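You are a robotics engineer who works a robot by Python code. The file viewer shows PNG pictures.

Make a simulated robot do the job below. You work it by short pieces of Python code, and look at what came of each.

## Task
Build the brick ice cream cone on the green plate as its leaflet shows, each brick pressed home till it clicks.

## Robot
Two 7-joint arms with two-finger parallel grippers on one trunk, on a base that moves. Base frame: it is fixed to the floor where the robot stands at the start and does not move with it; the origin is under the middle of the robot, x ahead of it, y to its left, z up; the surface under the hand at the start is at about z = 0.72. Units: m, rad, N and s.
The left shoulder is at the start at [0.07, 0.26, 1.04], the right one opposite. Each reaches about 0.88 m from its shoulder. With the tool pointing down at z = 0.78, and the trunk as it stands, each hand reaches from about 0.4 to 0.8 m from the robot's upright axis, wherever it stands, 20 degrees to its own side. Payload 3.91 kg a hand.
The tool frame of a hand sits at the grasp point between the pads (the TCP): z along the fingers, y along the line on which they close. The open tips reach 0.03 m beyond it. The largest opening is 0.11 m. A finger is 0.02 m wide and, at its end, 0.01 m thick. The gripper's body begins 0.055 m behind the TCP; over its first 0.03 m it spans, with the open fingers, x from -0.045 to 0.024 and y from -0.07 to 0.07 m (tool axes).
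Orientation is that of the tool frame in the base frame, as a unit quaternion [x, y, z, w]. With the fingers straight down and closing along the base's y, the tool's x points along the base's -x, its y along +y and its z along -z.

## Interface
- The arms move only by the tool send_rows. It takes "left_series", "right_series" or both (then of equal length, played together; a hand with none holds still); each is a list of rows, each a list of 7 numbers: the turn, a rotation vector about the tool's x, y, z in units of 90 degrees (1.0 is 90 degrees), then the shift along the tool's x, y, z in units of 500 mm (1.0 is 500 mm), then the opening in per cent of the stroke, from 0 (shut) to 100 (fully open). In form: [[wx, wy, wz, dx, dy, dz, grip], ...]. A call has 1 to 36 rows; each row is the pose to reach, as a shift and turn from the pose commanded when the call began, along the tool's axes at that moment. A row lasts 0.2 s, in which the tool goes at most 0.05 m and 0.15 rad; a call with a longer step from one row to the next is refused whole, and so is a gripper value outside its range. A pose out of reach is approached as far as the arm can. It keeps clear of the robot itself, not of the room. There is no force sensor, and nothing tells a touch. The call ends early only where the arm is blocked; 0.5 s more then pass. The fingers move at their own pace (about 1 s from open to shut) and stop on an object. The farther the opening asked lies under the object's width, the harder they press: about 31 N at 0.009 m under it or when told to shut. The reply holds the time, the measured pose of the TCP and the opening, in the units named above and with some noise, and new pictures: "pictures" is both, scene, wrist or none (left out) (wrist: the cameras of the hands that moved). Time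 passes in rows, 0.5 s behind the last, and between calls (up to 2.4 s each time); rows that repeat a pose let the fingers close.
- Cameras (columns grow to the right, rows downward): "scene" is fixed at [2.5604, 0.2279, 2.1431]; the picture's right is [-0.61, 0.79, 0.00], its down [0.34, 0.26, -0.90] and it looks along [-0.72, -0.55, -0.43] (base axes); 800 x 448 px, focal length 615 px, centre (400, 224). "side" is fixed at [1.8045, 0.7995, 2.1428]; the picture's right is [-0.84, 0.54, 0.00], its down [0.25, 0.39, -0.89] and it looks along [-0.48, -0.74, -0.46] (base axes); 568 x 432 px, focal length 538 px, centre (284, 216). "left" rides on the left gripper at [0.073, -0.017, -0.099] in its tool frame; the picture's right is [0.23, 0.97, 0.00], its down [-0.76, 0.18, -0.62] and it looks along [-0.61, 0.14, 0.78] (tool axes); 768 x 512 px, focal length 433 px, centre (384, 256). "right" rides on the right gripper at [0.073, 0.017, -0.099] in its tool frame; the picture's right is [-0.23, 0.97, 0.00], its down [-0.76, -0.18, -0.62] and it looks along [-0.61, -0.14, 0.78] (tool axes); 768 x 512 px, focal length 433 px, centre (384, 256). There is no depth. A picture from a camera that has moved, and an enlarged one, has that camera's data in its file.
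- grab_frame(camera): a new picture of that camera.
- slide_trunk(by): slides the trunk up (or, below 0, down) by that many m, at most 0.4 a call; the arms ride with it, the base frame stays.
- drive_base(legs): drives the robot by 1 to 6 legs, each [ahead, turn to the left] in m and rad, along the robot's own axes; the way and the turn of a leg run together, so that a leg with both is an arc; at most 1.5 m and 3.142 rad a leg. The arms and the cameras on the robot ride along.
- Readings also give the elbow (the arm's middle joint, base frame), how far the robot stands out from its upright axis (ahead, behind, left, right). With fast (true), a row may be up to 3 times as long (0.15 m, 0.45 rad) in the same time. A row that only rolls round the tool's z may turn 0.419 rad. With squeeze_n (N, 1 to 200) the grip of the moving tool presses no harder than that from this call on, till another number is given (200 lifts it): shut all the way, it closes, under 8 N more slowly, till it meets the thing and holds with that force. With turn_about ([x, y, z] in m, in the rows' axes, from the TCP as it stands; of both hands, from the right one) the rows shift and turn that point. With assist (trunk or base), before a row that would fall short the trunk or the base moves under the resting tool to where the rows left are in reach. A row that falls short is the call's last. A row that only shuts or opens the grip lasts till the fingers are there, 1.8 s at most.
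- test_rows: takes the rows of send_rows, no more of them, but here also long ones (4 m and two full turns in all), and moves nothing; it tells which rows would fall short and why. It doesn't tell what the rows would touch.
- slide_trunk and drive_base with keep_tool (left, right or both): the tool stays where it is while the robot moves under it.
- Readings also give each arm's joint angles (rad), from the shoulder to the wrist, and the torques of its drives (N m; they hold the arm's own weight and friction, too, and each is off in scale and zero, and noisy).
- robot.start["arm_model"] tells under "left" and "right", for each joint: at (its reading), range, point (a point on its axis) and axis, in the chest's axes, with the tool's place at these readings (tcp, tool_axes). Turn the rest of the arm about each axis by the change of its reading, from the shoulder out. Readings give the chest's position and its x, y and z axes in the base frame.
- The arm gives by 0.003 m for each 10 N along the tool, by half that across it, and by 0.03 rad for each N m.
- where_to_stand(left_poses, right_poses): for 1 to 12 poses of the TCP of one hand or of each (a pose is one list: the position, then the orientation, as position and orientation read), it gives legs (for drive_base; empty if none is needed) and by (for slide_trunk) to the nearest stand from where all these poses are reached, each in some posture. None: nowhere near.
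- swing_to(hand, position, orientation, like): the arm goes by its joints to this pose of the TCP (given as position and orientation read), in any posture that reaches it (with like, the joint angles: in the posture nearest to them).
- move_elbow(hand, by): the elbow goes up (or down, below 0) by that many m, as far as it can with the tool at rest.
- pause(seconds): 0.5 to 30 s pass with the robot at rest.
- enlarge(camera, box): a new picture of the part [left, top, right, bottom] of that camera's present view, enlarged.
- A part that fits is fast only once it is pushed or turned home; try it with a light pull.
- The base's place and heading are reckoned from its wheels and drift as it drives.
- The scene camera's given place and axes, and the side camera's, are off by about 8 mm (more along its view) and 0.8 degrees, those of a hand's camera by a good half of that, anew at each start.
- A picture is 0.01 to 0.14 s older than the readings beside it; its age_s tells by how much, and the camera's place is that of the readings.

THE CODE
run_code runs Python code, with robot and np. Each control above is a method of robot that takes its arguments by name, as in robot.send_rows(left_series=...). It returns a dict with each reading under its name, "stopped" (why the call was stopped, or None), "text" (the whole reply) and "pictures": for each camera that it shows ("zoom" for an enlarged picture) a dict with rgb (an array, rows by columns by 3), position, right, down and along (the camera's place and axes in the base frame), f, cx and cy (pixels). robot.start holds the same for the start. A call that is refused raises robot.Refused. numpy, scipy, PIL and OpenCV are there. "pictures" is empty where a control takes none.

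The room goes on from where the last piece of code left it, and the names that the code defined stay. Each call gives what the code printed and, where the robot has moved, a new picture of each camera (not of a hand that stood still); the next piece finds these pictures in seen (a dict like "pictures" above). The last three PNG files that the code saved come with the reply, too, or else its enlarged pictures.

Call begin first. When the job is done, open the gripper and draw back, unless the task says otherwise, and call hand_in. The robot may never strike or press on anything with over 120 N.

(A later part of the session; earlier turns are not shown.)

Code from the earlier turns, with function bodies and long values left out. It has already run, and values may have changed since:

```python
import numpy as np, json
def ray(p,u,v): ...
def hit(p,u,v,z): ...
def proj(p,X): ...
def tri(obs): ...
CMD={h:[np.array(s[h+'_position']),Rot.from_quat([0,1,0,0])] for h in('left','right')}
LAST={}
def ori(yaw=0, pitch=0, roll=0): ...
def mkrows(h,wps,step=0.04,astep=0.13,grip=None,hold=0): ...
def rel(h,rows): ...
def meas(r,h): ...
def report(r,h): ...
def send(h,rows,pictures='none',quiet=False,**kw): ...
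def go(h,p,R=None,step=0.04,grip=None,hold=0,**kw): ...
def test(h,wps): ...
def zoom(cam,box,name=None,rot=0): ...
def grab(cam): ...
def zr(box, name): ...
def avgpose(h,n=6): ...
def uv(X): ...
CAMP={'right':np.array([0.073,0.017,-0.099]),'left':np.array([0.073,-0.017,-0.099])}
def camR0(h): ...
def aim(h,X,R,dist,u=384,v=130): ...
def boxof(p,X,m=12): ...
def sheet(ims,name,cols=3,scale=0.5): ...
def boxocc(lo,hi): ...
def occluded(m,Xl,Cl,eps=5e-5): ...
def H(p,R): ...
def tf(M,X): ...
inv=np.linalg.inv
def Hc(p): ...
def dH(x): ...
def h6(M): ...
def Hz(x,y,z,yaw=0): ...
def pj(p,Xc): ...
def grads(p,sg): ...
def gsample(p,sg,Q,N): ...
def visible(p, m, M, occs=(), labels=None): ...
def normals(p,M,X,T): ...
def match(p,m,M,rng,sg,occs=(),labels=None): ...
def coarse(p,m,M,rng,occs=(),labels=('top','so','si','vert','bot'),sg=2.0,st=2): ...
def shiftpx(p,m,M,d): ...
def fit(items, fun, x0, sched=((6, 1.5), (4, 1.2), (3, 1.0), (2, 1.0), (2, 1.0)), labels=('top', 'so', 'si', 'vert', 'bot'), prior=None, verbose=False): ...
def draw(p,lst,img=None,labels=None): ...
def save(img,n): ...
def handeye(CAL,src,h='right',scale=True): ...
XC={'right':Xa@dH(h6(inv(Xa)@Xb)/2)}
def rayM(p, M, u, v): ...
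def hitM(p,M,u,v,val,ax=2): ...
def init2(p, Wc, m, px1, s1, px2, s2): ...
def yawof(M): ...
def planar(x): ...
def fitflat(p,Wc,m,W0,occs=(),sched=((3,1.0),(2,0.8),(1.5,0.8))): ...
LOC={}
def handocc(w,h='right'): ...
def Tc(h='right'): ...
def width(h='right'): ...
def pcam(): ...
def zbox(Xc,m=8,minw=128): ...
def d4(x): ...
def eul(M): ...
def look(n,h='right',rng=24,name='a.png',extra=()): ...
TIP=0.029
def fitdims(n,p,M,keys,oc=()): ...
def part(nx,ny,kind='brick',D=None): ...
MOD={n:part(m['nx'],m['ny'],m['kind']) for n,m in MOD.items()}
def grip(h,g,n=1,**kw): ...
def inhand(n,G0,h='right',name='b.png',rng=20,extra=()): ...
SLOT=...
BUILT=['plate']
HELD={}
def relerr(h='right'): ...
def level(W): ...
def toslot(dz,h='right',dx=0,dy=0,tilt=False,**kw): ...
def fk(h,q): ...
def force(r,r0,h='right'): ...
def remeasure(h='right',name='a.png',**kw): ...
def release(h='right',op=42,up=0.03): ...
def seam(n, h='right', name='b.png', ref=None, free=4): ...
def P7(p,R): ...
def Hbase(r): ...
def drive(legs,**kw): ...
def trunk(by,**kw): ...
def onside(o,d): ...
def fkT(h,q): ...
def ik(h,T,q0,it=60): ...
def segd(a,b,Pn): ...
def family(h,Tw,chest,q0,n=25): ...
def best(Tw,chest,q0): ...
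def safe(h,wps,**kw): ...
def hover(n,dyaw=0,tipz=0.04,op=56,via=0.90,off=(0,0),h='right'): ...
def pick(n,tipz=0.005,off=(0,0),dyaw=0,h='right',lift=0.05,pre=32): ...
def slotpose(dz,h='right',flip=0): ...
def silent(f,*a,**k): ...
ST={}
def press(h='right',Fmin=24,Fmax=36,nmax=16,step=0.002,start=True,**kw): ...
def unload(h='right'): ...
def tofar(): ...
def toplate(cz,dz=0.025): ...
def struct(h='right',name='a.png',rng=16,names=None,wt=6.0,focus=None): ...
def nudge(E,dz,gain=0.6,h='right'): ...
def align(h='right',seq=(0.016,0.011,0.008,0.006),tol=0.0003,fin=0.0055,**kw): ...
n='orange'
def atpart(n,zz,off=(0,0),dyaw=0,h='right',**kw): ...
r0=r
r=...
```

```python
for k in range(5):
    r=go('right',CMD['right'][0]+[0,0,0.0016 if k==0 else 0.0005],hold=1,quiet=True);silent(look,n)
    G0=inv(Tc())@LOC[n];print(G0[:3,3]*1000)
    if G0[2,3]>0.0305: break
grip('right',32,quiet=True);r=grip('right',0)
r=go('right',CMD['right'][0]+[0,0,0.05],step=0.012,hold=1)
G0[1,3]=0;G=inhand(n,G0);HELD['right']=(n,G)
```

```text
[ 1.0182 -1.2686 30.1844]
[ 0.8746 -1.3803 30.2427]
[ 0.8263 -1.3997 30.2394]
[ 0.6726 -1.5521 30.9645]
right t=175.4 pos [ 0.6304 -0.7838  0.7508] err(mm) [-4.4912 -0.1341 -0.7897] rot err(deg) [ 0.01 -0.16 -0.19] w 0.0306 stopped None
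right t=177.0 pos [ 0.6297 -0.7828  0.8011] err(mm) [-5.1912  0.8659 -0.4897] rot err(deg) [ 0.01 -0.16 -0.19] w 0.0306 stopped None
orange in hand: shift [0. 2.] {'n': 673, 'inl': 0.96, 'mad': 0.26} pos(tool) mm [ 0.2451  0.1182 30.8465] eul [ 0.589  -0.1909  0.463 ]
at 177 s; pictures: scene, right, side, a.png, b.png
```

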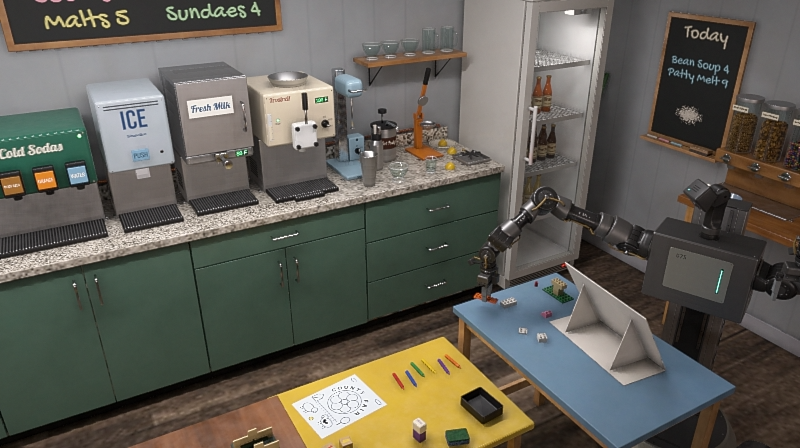

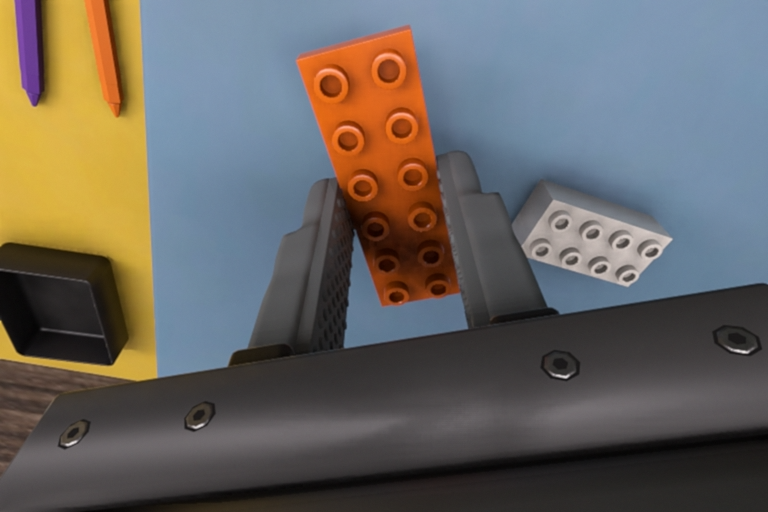

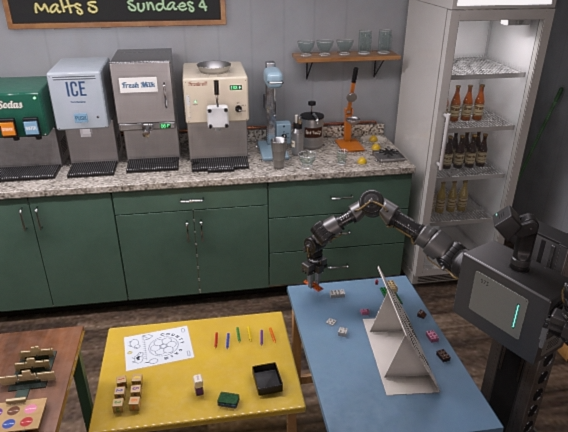

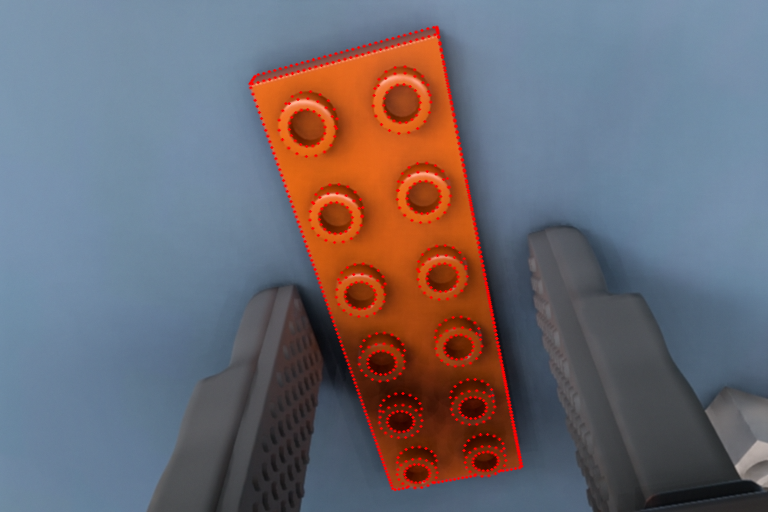

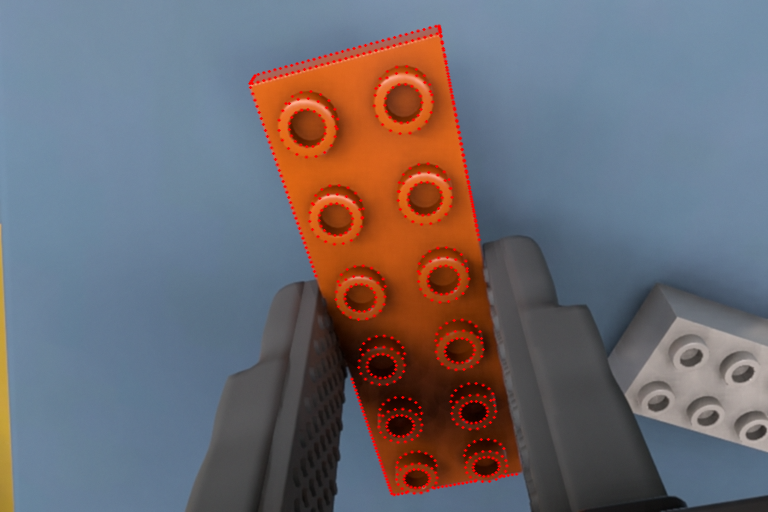

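```python
E=toplate(1.26)
E=align(tol=0.00045)
```

```text
left t=181.6 pos [0.4799 0.2324 1.3164] err(mm) [-0.7  0.2 -1. ] rot err(deg) [0. 0. 0.] w 0.11 stopped None
right t=181.6 pos [ 0.4662 -0.6784  1.0474] err(mm) [-3.8  1.6 -2.6] rot err(deg) [ 0.16 -0.03 -0.26] w 0.0306 stopped None
[0.2244, -0.0789, 1.2589] None
right t=184.0 pos [ 0.3448 -0.589   0.8362] err(mm) [-3.9572  2.2483 -2.4349] rot err(deg) [ 0.06 -0.1  -0.01] w 0.0306 stopped None
[0.234, 1.763, -1.489, 2.293, -0.36, -0.497, 0.607] [0.2869, -0.7169, 1.3]
 struct: shift [-2. -4.] {'n': 335, 'inl': 0.91, 'mad': 0.39} at [ 0.3483 -0.5929  0.7223] eul [-0.01  0.04 66.44]
 >> orange vs slot: mm [ 1.38  0.39 21.51] deg [ 0.6  -0.23  0.37]
orange in hand: shift [0. 0.] {'n': 673, 'inl': 0.94, 'mad': 0.3} pos(tool) mm [ 0.3958  0.2021 30.6255] eul [0.9095 0.0459 0.3998]
 struct: shift [4. 4.] {'n': 381, 'inl': 0.9, 'mad': 0.31} at [ 0.3482 -0.5919  0.7217] eul [-0.09  0.07 66.74]
 >> orange vs slot: mm [-0.68 -0.56 16.59] deg [ 1.   -0.02 -0.24]
 struct: shift [ 2. -6.] {'n': 376, 'inl': 0.91, 'mad': 0.33} at [ 0.3475 -0.5923  0.7217] eul [-0.09  0.03 66.88]
 >> orange vs slot: mm [ 0.44 -0.64 11.  ] deg [ 1.    0.02 -0.24]
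 struct: shift [-4.  2.] {'n': 328, 'inl': 0.88, 'mad': 0.36} at [ 0.3484 -0.5924  0.7208] eul [-0.1   0.04 66.52]
 >> orange vs slot: mm [-0.1   0.59  8.85] deg [1.01 0.   0.27]
 struct: shift [-2.  0.] {'n': 326, 'inl': 0.9, 'mad': 0.37} at [ 0.3484 -0.5925  0.7213] eul [-0.05  0.15 66.78]
 >> orange vs slot: mm [-0.1   0.27  5.57] deg [ 0.96 -0.11 -0.16]
at 187 s; pictures: scene, right, left, side, b.png, a.png
```

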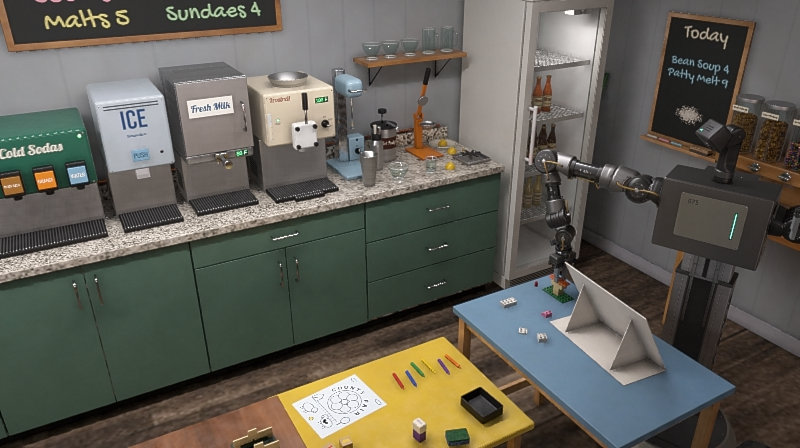

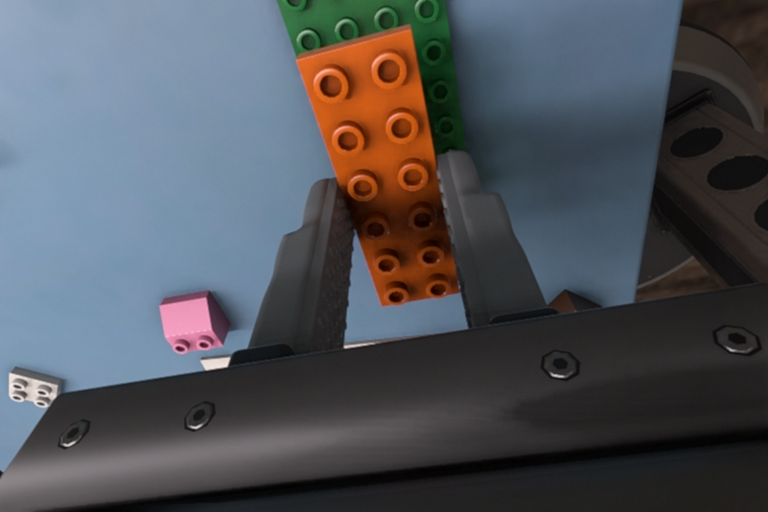

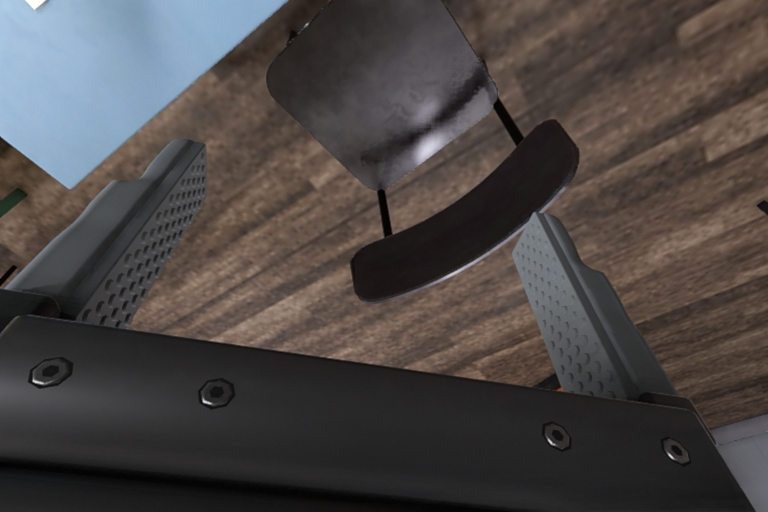

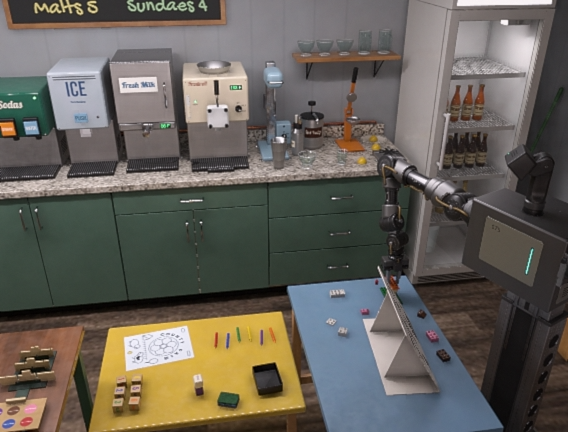

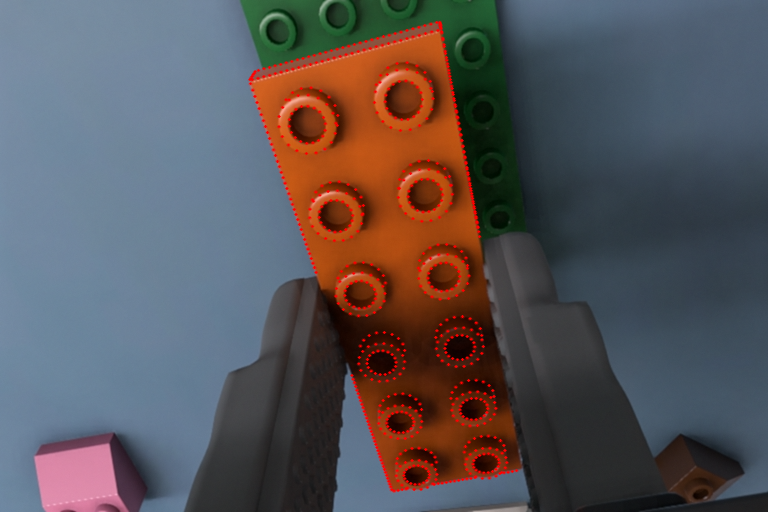

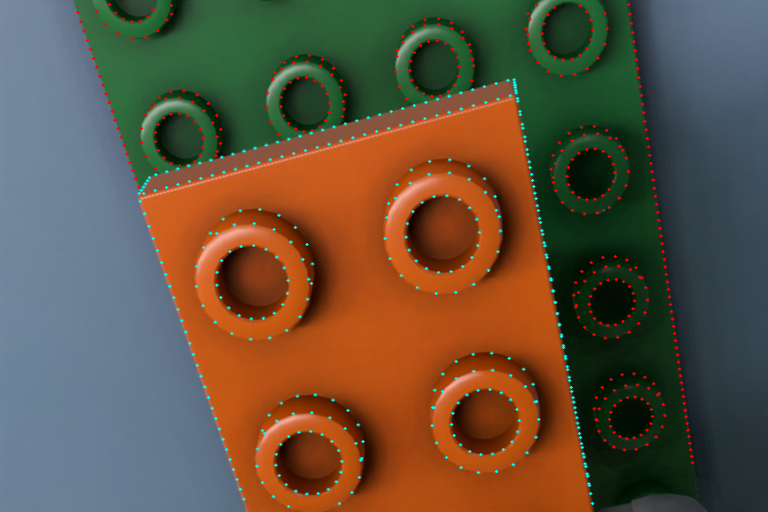

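```python
E=press(Fmin=29,Fmax=33,nmax=14)
```

```text
cmd 3.6 F [ 0.6 -0.1  3.2] off mm [0.44 0.98 4.69] deg [ 0.62  0.26 -0.33] slip 0.2 plate eul [ 0.14 -0.04 66.94] ['0.94', '0.87']
cmd 1.6 F [ 0.4 -1.3  5.1] off mm [0.4  0.96 4.77] deg [ 0.63  0.19 -0.33] slip 0.1 plate eul [ 0.19 -0.   66.93] ['0.94', '0.93']
cmd -0.4 F [ 0.6 -2.5 14.9] off mm [0.47 0.96 4.53] deg [ 0.53  0.16 -0.28] slip 0.1 plate eul [ 0.32 -0.01 66.86] ['0.94', '0.95']
cmd -2.4 F [ 0.4 -2.5 16.6] off mm [0.48 0.99 4.48] deg [ 0.5   0.18 -0.29] slip 0.1 plate eul [ 0.32 -0.03 66.84] ['0.93', '0.91']
cmd -4.4 F [ 0.2 -2.9 21.9] off mm [0.46 1.   4.55] deg [ 0.44  0.21 -0.33] slip 0.1 plate eul [ 0.29 -0.1  66.85] ['0.94', '0.92']
cmd -6.4 F [ 1.1 -3.7 25.9] off mm [0.46 1.04 4.56] deg [ 0.34  0.25 -0.37] slip 0.3 plate eul [ 0.34 -0.26 66.79] ['0.93', '0.89']
cmd -8.4 F [ 1.2 -3.9 28.4] off mm [0.49 1.07 4.48] deg [ 0.35  0.25 -0.38] slip 1.1 plate eul [ 0.37 -0.3  66.74] ['0.94', '0.92']
cmd -10.4 F [-0.9 -1.8 28.2] off mm [0.52 0.96 4.37] deg [ 0.54  0.21 -0.32] slip 3.1 plate eul [ 0.13 -0.21 66.67] ['0.92', '0.89']
at 191 s; pictures: scene, right, left, side, b.png, a.png
```

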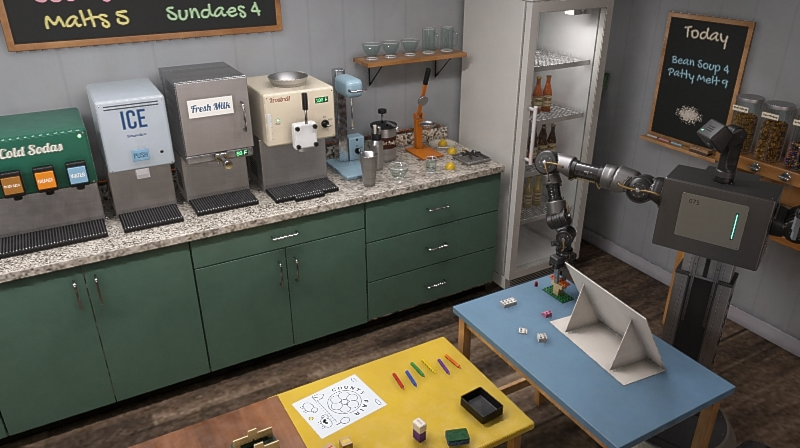

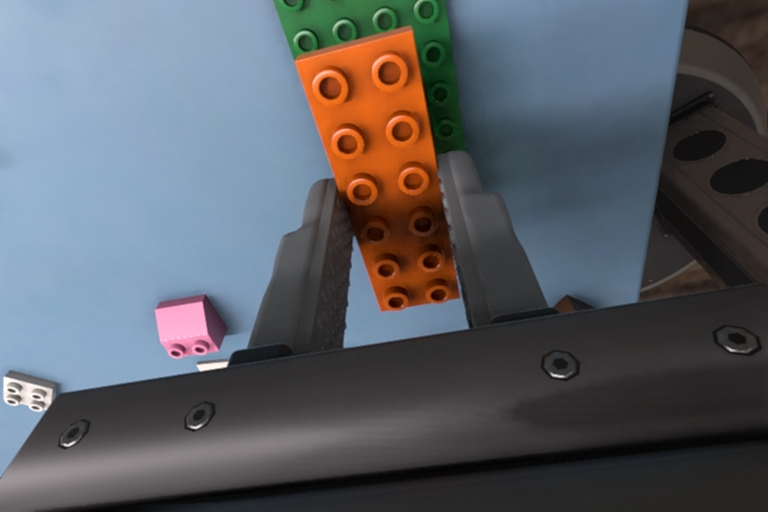

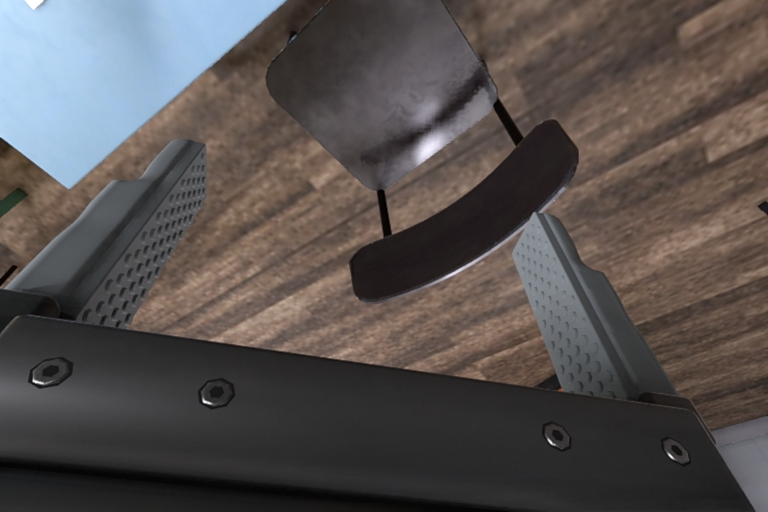

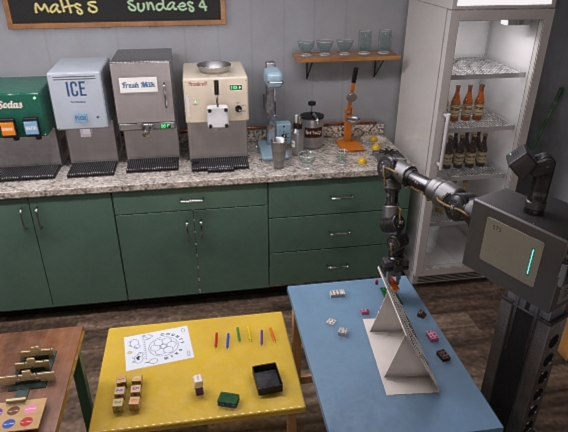

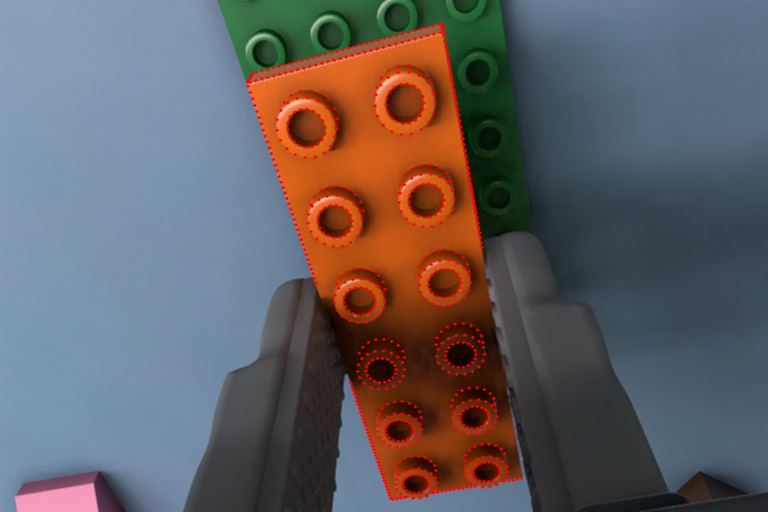

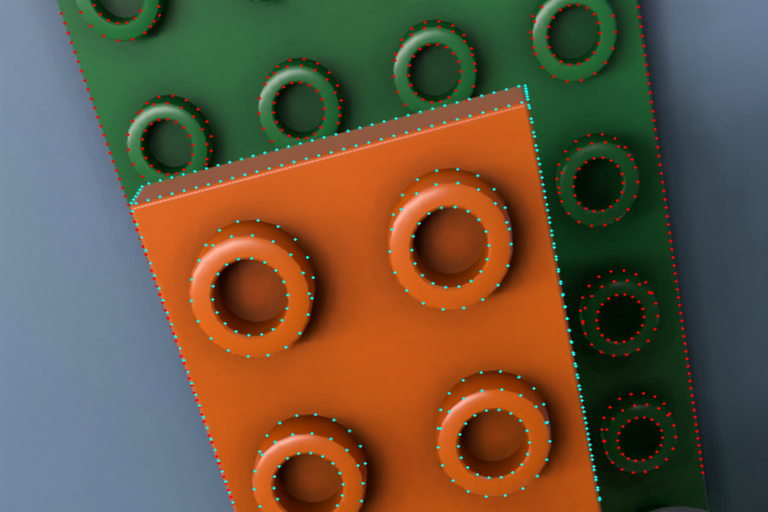

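```python
unload();E=remeasure()
def touchdown(h='right',tol=0.00035,**kw):
    # come down in small steps, steering sideways, till the part has entered the studs' lead-in
    E=silent(relerr,h);ST.update(r0=LAST['r'],z0=CMD[h][0][2]-E[2,3],G0=HELD[h][1].copy(),zp=LOC['plate'][2,3])
    for k in range(16):
        lat=np.linalg.norm(E[:2,3]);sink=(ST['zp']-LOC['plate'][2,3])
        if E[2,3]<0.00405 and lat<0.0006: print('entered');return E,True
        if sink>0.0022: dz=E[2,3]+sink
        elif lat<tol or E[2,3]>0.0052: dz=E[2,3]-0.0007
        else: dz=E[2,3]
        r=nudge(E,dz,0.4 if lat>0.0002 else 0,h);E=silent(remeasure,h,**kw)
        print('td off',(E[:3,3]*1000).round(2),'deg',eul(E).round(2),'F',force(r,ST['r0'],h).round(1),'sink %.1f'%((ST['zp']-LOC['plate'][2,3])*1000))
    return E,False
r=nudge(E,0.0062,0.0);E=remeasure()
r=nudge(E,0.0058,0.6);E=remeasure()
E,ok=touchdown()
```

```text
unloaded F [ 0.5  0.2 -0.9]
orange in hand: shift [0. 0.] {'n': 675, 'inl': 0.94, 'mad': 0.32} pos(tool) mm [ 0.6941  0.1812 27.5322] eul [0.6171 0.026  0.1284]
 struct: shift [-2. -2.] {'n': 373, 'inl': 0.9, 'mad': 0.37} at [ 0.3486 -0.5933  0.721 ] eul [ 0.06  0.06 66.84]
 >> orange vs slot: mm [0.39 0.95 4.65] deg [ 0.55 -0.03 -0.48]
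orange in hand: shift [0. 0.] {'n': 675, 'inl': 0.93, 'mad': 0.32} pos(tool) mm [ 0.6774  0.1923 27.5555] eul [ 0.6851 -0.0144  0.124 ]
 struct: shift [0. 2.] {'n': 362, 'inl': 0.9, 'mad': 0.39} at [ 0.3488 -0.5933  0.7214] eul [-0.07  0.1  66.81]
 >> orange vs slot: mm [0.29 0.94 5.82] deg [ 0.75 -0.11 -0.46]
orange in hand: shift [0. 0.] {'n': 675, 'inl': 0.93, 'mad': 0.32} pos(tool) mm [ 0.6662  0.1889 27.5816] eul [ 0.6843 -0.0232  0.1196]
 struct: shift [-2.  0.] {'n': 331, 'inl': 0.86, 'mad': 0.38} at [ 0.3492 -0.5935  0.7212] eul [-0.04  0.04 66.59]
 >> orange vs slot: mm [0.24 0.82 6.01] deg [ 0.72 -0.06  0.03]
td off [-0.43 -0.19  5.06] deg [ 0.83 -0.07 -0.  ] F [-0.  -0.4  1.7] sink -0.3
td off [0.76 0.31 4.93] deg [ 0.75 -0.06 -0.01] F [-0.9 -0.5  1.5] sink -0.4
td off [-0.4  -0.31  4.83] deg [ 0.88 -0.03 -0.  ] F [0.5 0.1 0.5] sink -0.5
td off [0.65 0.12 4.73] deg [ 0.77 -0.06 -0.01] F [-0.9 -0.7  1.6] sink -0.6
td off [ 0.79 -0.    4.71] deg [ 0.77 -0.09 -0.  ] F [-0.8 -0.6  0.5] sink -0.6
td off [-0.39 -0.62  4.46] deg [ 0.73 -0.08 -0.01] F [0.4 0.2 0. ] sink -0.8
td off [-0.58 -0.47  4.57] deg [ 0.85 -0.   -0.02] F [-0.2 -0.1  0.1] sink -0.8
td off [-0.78 -0.44  5.48] deg [ 0.89 -0.07 -0.02] F [-1.3 -0.2 -0.4] sink 0.1
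td off [0.68 0.16 4.44] deg [ 0.73 -0.12  0.  ] F [-1.3 -0.5  1.7] sink -0.2
td off [-0.05  0.05  4.16] deg [ 0.75 -0.07 -0.  ] F [0.3 0.1 0.2] sink -0.5
td off [-0.04  0.07  4.15] deg [ 0.77 -0.05  0.01] F [-0.5  0.   0.9] sink 0.2
td off [-0.05  0.02  3.68] deg [ 0.79 -0.04 -0.04] F [ 0.2 -0.7  2. ] sink 0.5
entered
at 199 s; pictures: scene, side, b.png, a.png
```

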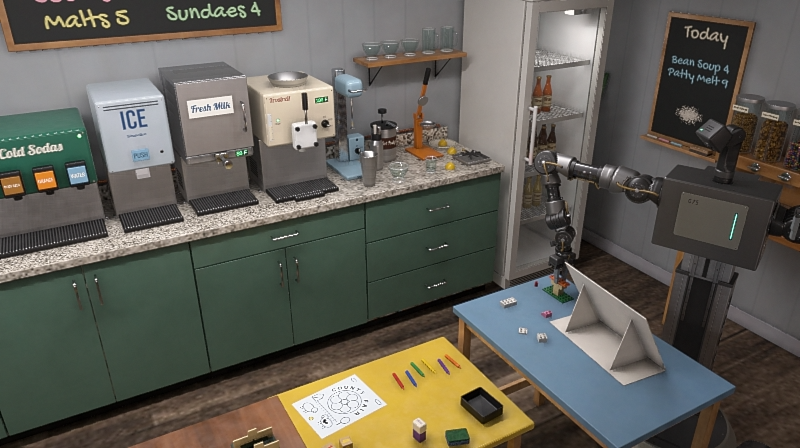

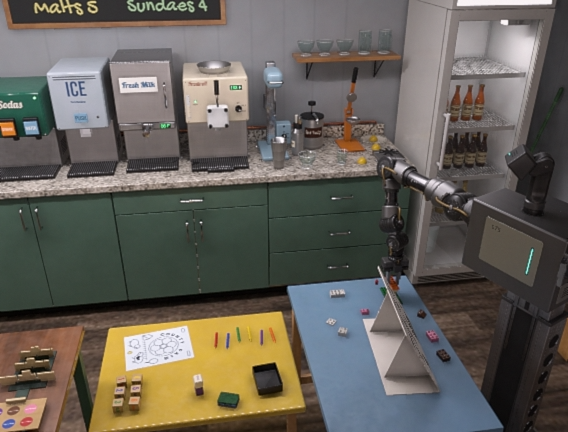

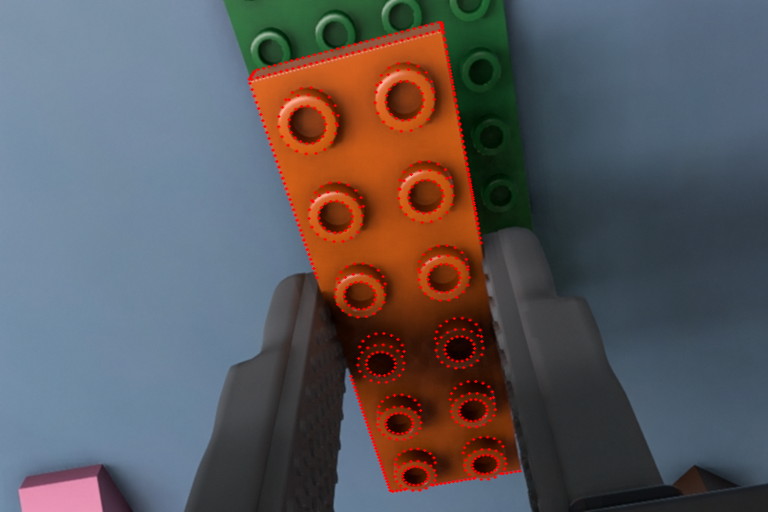

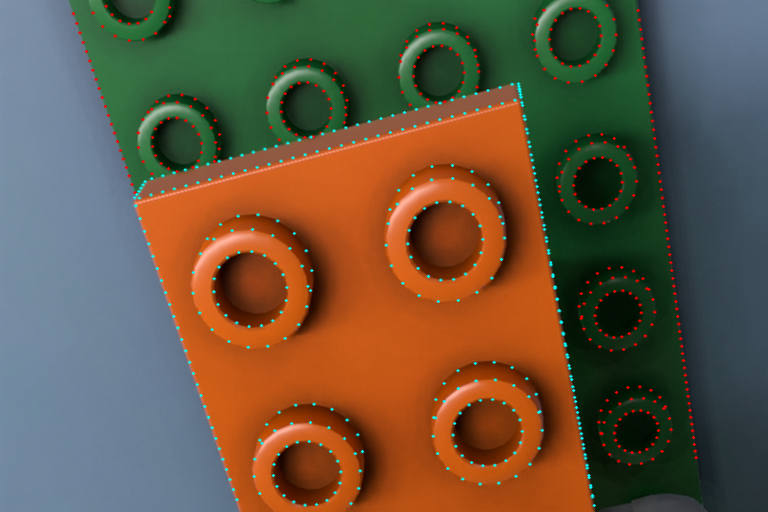

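```python
E=press(Fmin=22,Fmax=22,nmax=6,start=False)
```

```text
cmd 1.2 F [ 0.3 -1.3  4.5] off mm [-0.05  0.02  3.53] deg [ 0.76 -0.01 -0.03] slip 0.0 plate eul [-0.04 -0.02 66.63] ['0.93', '0.9,']
cmd -0.8 F [ 0.3 -1.4 11.9] off mm [-0.05  0.04  3.3 ] deg [ 0.7   0.01 -0.05] slip 0.0 plate eul [ 0.03 -0.05 66.65] ['0.94', '0.9,']
cmd -2.8 F [ 0.7 -1.7 15.4] off mm [-0.1  -0.09  3.16] deg [ 0.79  0.05 -0.01] slip 0.0 plate eul [-0.04 -0.09 66.6 ] ['0.94', '0.89']
cmd -4.8 F [ 1.3 -2.3 21.1] off mm [-0.03 -0.09  2.85] deg [ 0.7   0.15 -0.03] slip 0.0 plate eul [ 0.02 -0.19 66.63] ['0.94', '0.91']
cmd -6.8 F [ 0.9 -2.9 23.8] off mm [-0.05 -0.09  2.51] deg [ 0.73  0.17 -0.04] slip 0.0 plate eul [ 0.   -0.21 66.64] ['0.93', '0.89']
at 202 s; pictures: scene, side, b.png, a.png
```

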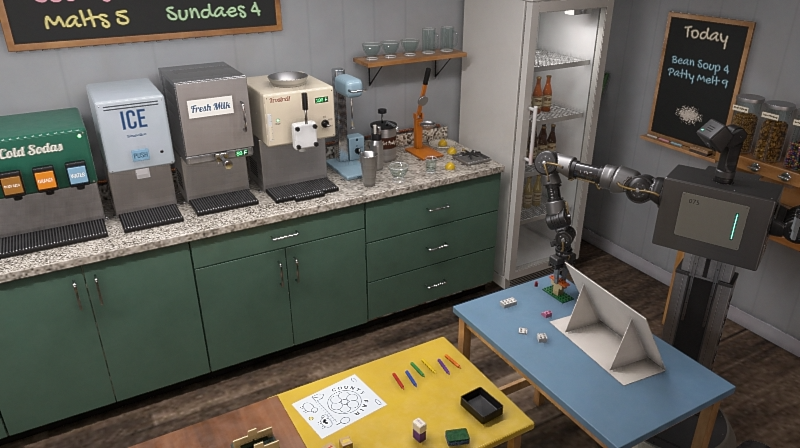

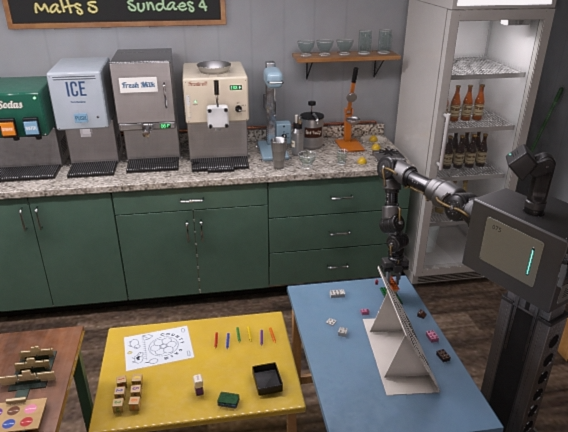

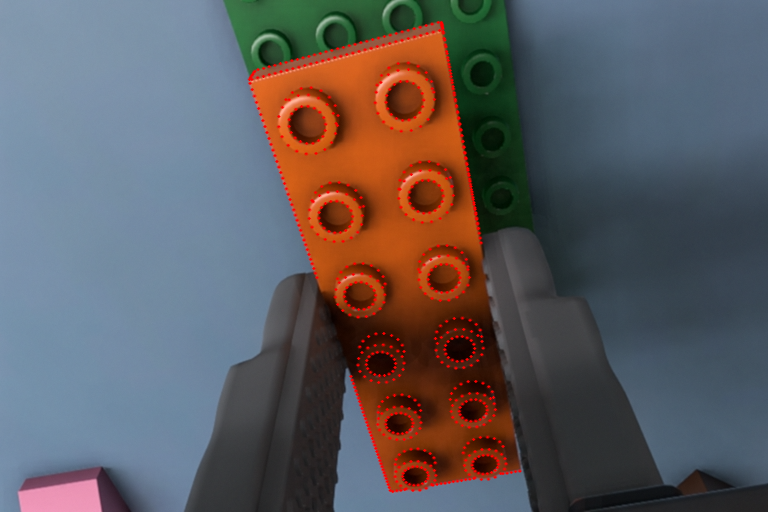

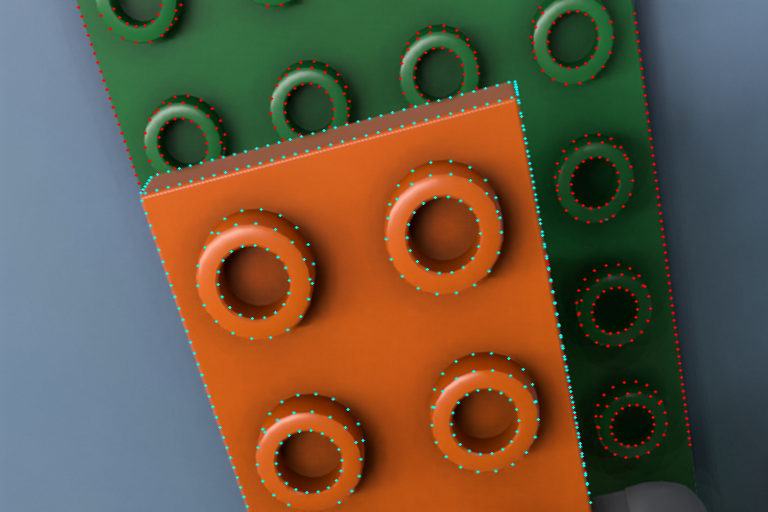

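```python
unload()
SLOT0={k:v.copy() for k,v in SLOT.items()}
r=release(up=0.02)
SLOT['orange']=SLOT0['orange']@Hz(0,0,0.0022)
r=grip('right',6)
def partoff(n,h='right',name='b.png',free=3):
    # height and tilt of part n against the rest, from one picture
    Wc=Tc(h)@XC[h];M=inv(Wc)@LOC['plate'];oc0=handocc(width(h),h)
    G=inhand(n,XC[h]@M@SLOT[n],h,name=name,rng=14,extra=[(MOD[k],M@SLOT[k]) for k in BUILT if k!=n])
    BUILT.remove(n);HELD[h]=(n,G)
    try: struct(h)
    finally: del HELD[h];BUILT.append(n)
    E=inv(LOC['plate']@SLOT0[n])@Tc(h)@G
    print(' >> %s vs slot: mm'%n,(E[:3,3]*1000).round(2),'deg',eul(E).round(2));return E
E=partoff('orange')
```

```text
unloaded F [-0.1 -0.5  3.1]
right t=203.9 pos [ 0.3445 -0.5883  0.8337] err(mm) [-4.1012  4.1617 -1.5332] rot err(deg) [ 0.06 -0.1  -0.17] w 0.046 stopped None
right t=204.7 pos [ 0.3447 -0.5885  0.8335] err(mm) [-3.9012  3.9617 -1.7332] rot err(deg) [ 0.1   0.06 -0.17] w 0.0078 stopped None
orange in hand: shift [ 0. -4.] {'n': 389, 'inl': 0.97, 'mad': 0.33} pos(tool) mm [ 1.2976  0.3223 47.5093] eul [-0.6301  0.1858 -0.0265]
 struct: shift [ 0. -4.] {'n': 475, 'inl': 0.87, 'mad': 0.31} at [ 0.3477 -0.5932  0.7209] eul [-0.16  0.   66.67]
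 >> orange vs slot: mm [-0.31 -0.39  2.82] deg [-0.47  0.19 -0.19]
at 205 s; pictures: scene, right, side, b.png, a.png
```

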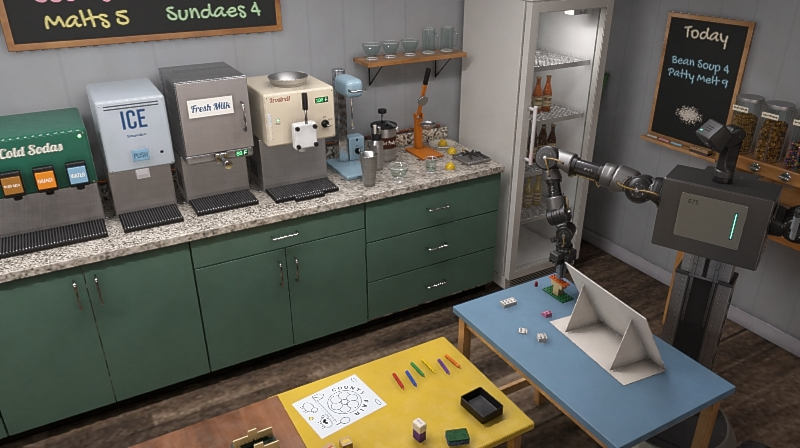

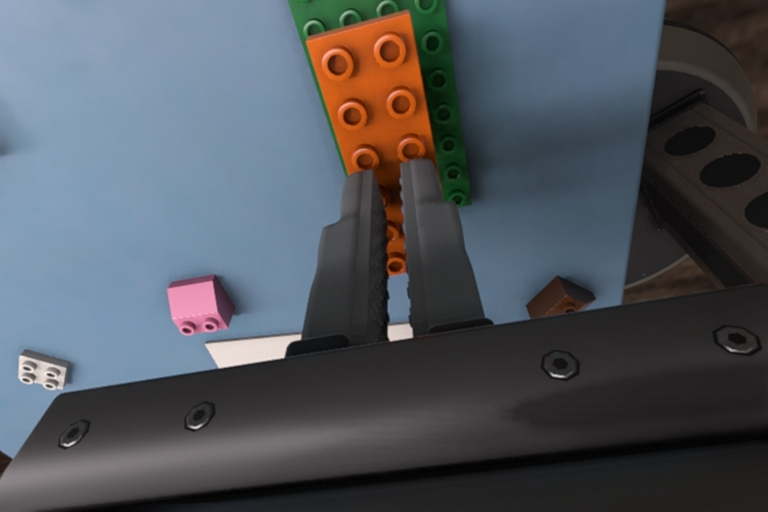

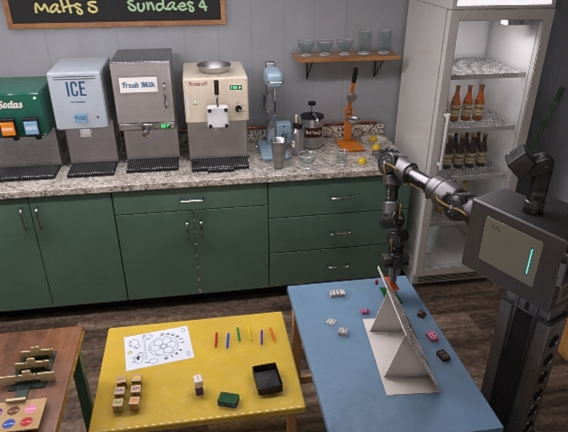

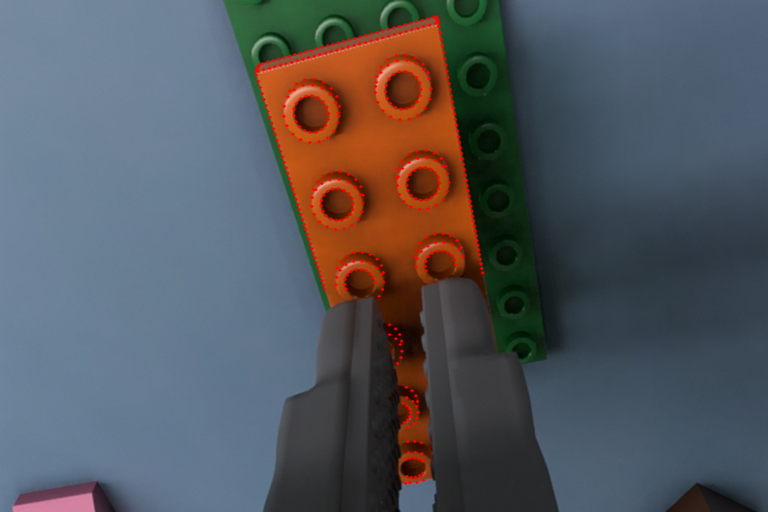

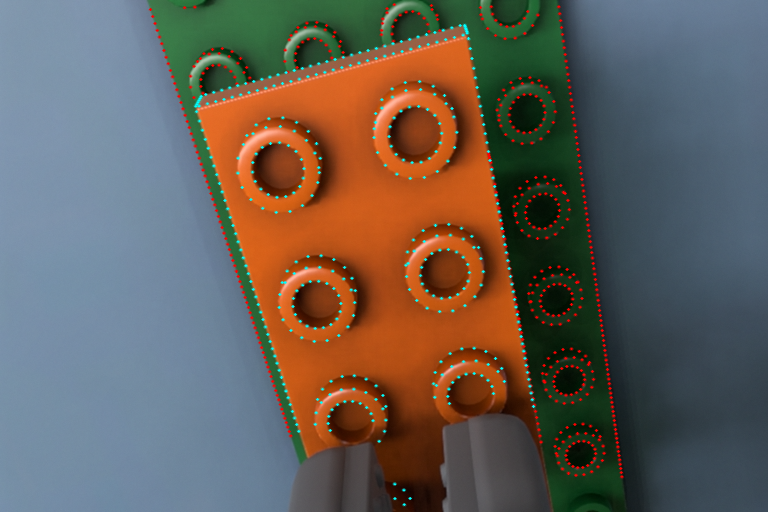

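```python
def toppress(n,h='right',Fmin=38,Fmax=45,nmax=16,step=0.002):
    r0=LAST['r'];zc=CMD[h][0][2];zp=LOC['plate'][2,3]
    top=(LOC['plate']@SLOT[n])[2,3]+MOD[n]['h']+0.004
    r=go(h,np.r_[CMD[h][0][:2],top+0.03015+0.0005],step=0.004,hold=1,quiet=True);r0=r
    for k in range(nmax):
        r=go(h,CMD[h][0]-[0,0,step],hold=1,quiet=True);F=force(r,r0,h)
        if F[2]>3: LOC['plate'][2,3]-=step*0.7
        E=silent(partoff,n,h);SLOT[n]=SLOT0[n]@Hz(0,0,max(0,E[2,3]-0.0004))
        print('F',F.round(1),'off mm',(E[:3,3]*1000).round(2),'deg',eul(E).round(2),'plate eul',eul(LOC['plate']).round(2),[l.split("'inl': ")[1][:4] for l in LAST['out'].split('\n') if "'inl'" in l])
        if r['stopped'] or F[2]>Fmax or (E[2,3]<0.0009 and F[2]>Fmin) or np.abs(eul(E)[:2]).max()>2.5: break
    r=go(h,np.r_[CMD[h][0][:2],zc],step=0.006,hold=1,quiet=True);LOC['plate'][2,3]=zp
    return partoff(n,h)
E=toppress('orange')
```

```text
F [-0.3 -1.   6. ] off mm [-0.18 -0.32  2.73] deg [-0.32  0.23 -0.21] plate eul [ 0.   -0.1  66.68] ['0.98', '0.9,']
F [-2.6 -2.1 12.9] off mm [-0.05 -0.29  2.69] deg [-0.31  0.37 -0.18] plate eul [ 0.02 -0.22 66.67] ['0.98', '0.89']
F [-0.5 -2.3 15.9] off mm [-0.02 -0.28  2.69] deg [-0.32  0.44 -0.17] plate eul [ 0.06 -0.27 66.66] ['0.99', '0.89']
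F [-0.3 -1.9 12.5] off mm [-0.15 -0.28  1.04] deg [-0.36  0.65 -0.2 ] plate eul [ 0.07 -0.29 66.67] ['0.98', '0.87']
F [ 0.  -2.1 18. ] off mm [-0.08 -0.27  0.53] deg [-0.38  0.6  -0.2 ] plate eul [ 0.08 -0.33 66.67] ['0.98', '0.9,']
F [ 2.4 -1.9 23.1] off mm [-0.1  -0.26  0.4 ] deg [-0.38  0.41 -0.2 ] plate eul [ 0.09 -0.21 66.66] ['0.98', '0.9,']
F [-0.4 -3.3 26.2] off mm [-0.03 -0.27  0.39] deg [-0.39  0.47 -0.19] plate eul [ 0.09 -0.31 66.65] ['0.98', '0.9,']
F [ 0.7 -4.4 34.4] off mm [-0.03 -0.28  0.37] deg [-0.44  0.48 -0.21] plate eul [ 0.14 -0.39 66.66] ['0.98', '0.89']
F [ 1.1 -4.7 41.2] off mm [ 0.03 -0.29  0.36] deg [-0.41  0.57 -0.23] plate eul [ 0.14 -0.48 66.68] ['0.98', '0.88']
orange in hand: shift [0. 0.] {'n': 401, 'inl': 0.98, 'mad': 0.33} pos(tool) mm [ 1.6335 -0.135  50.5671] eul [-0.5062  0.3127 -0.0273]
 struct: shift [-2. -4.] {'n': 422, 'inl': 0.9, 'mad': 0.3} at [ 0.348  -0.5938  0.7202] eul [ 0.13 -0.07 66.68]
 >> orange vs slot: mm [-0.1  -0.04  0.47] deg [-0.64  0.38 -0.2 ]
at 211 s; pictures: scene, side, b.png, a.png
```

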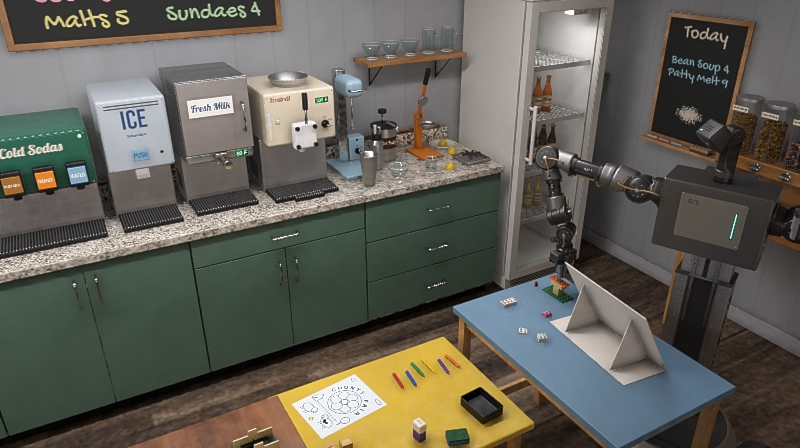

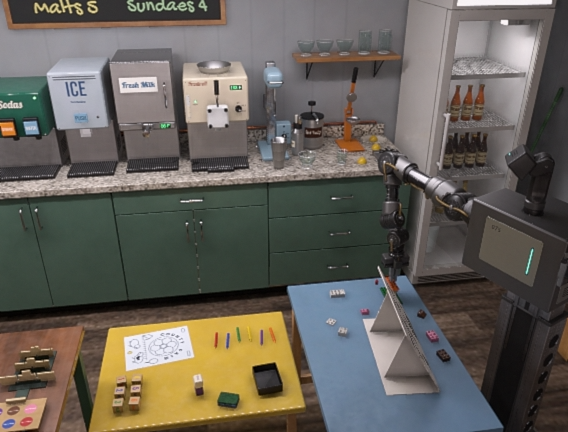

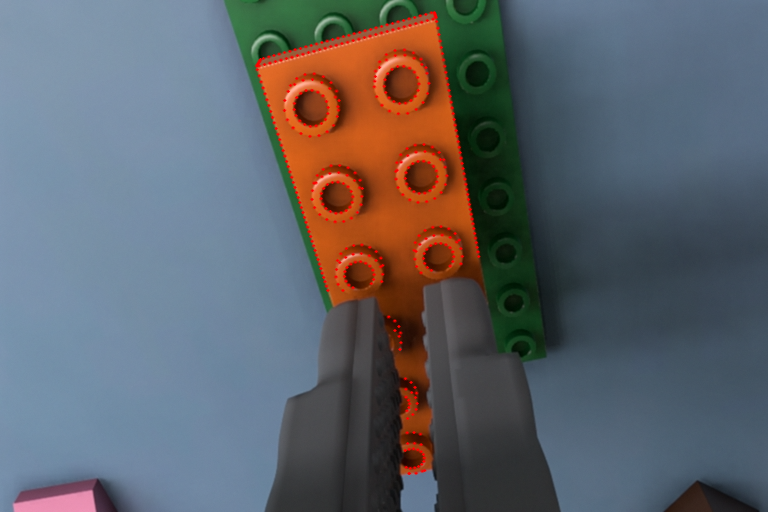

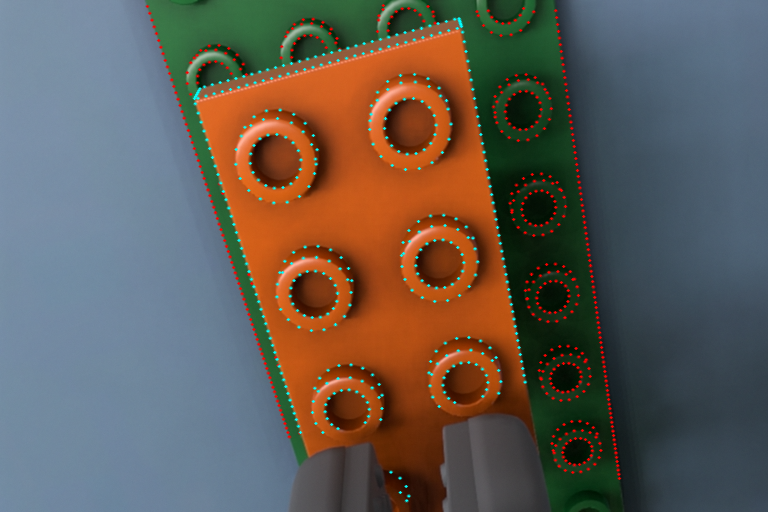

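```python
SLOT['orange']=SLOT0['orange'].copy()
r=go('right',CMD['right'][0]+[0,0,0.03],grip=100)
PCw=LOC['plate'][:3,3]
R=ori(150,45);T=aim('right',PCw+[0,0,0.045],R,0.235,384,190);print(T,uv(T),uv(T+R.apply(CAMP['right'])))
wpv=[((0.43,-0.66,0.90),ori(100,10)),(T+[0,0,0.07],R),(T,R)]
r=test('right',wpv)
```

```text
right t=212.7 pos [ 0.3434 -0.5894  0.8661] err(mm) [-5.2012  3.0617  0.8668] rot err(deg) [ 0.    0.   -0.17] w 0.11 stopped None
[ 0.4324 -0.6537  0.8103] [ 0.6525 -0.4338  0.8103] [ 0.7711 -0.4657  0.8287]
every row is in reach
at 213 s; pictures: scene, right, side
```

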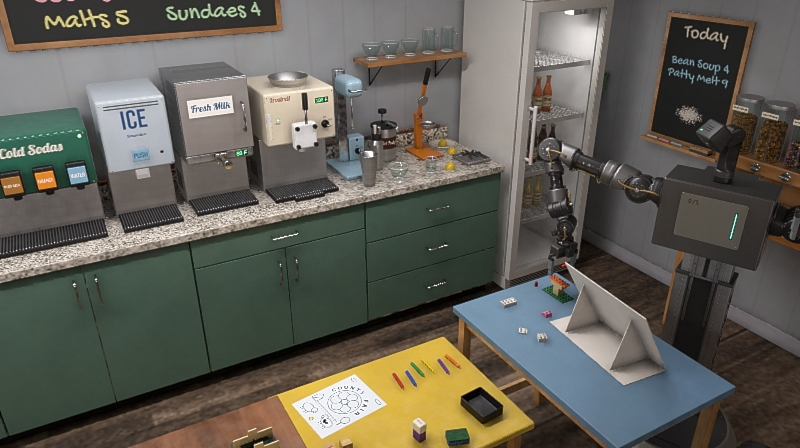

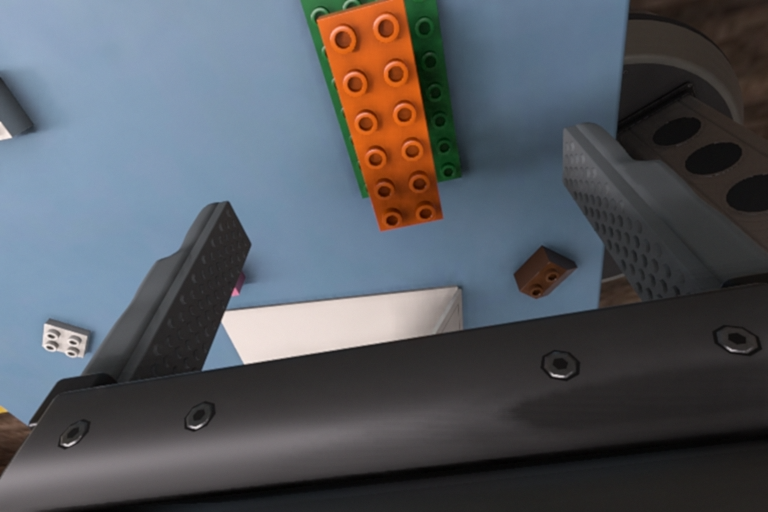

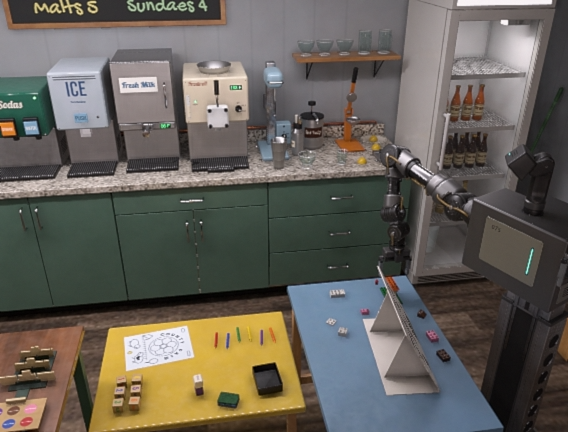

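```python
r=safe('right',wpv,step=0.03,hold=2)
struct(rng=14,wt=0)
save(np.rot90(LAST['p']['rgb'],2).copy(),'c.png')
def stackfit(names,h='right',name='b.png',m=10):
    Wc=Tc(h)@XC[h];M=inv(Wc)@LOC['plate'];oc0=handocc(width(h),h)
    p=zoom(h,zbox(np.vstack([tf(M@SLOT0[n],MOD[n]['X']) for n in names]),m))
    its=[(p,MOD[k],oc0+[(MOD[j],M@SLOT0[j]) for j in BUILT if j!=k]) for k in names]
    piv=SLOT0[names[len(names)//2]];pi_=inv(piv)
    fun=lambda x:[M@piv@dH(x[:6])@pi_@SLOT0[k]@Hz(0,0,0 if i==0 else x[5+i]) for i,k in enumerate(names)]
    x,info=fit(its,fun,np.zeros(5+len(names)),sched=((6,1.5),(4,1.2),(3,1),(2,1),(2,1)))
    print(info,{k:round(float(v)*1000,2) for k,v in zip(names[1:],x[6:])})
    save(np.rot90(p['rgb'],2).copy(),name);return p
p=stackfit(BUILT,name='c.png');p=stackfit(['tanB','tan24','orange'])
```

```text
right t=218.1 pos [ 0.4283 -0.6514  0.8084] err(mm) [-4.1054  2.2628 -1.8801] rot err(deg) [ 0.   -0.05 -0.25] w 0.11 stopped None
 struct: shift [-2. 10.] {'n': 2566, 'inl': 0.81, 'mad': 0.53} at [ 0.3476 -0.5928  0.7221] eul [ 0.16  0.17 66.63]
{'n': 2562, 'inl': 0.82, 'mad': 0.47} {'tanA': 0.02, 'tanB': -0.1, 'tan24': 0.26, 'orange': 0.09}
{'n': 1097, 'inl': 0.79, 'mad': 0.44} {'tan24': 0.06, 'orange': -0.05}
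at 218 s; pictures: scene, right, side, a.png, c.png, b.png
```

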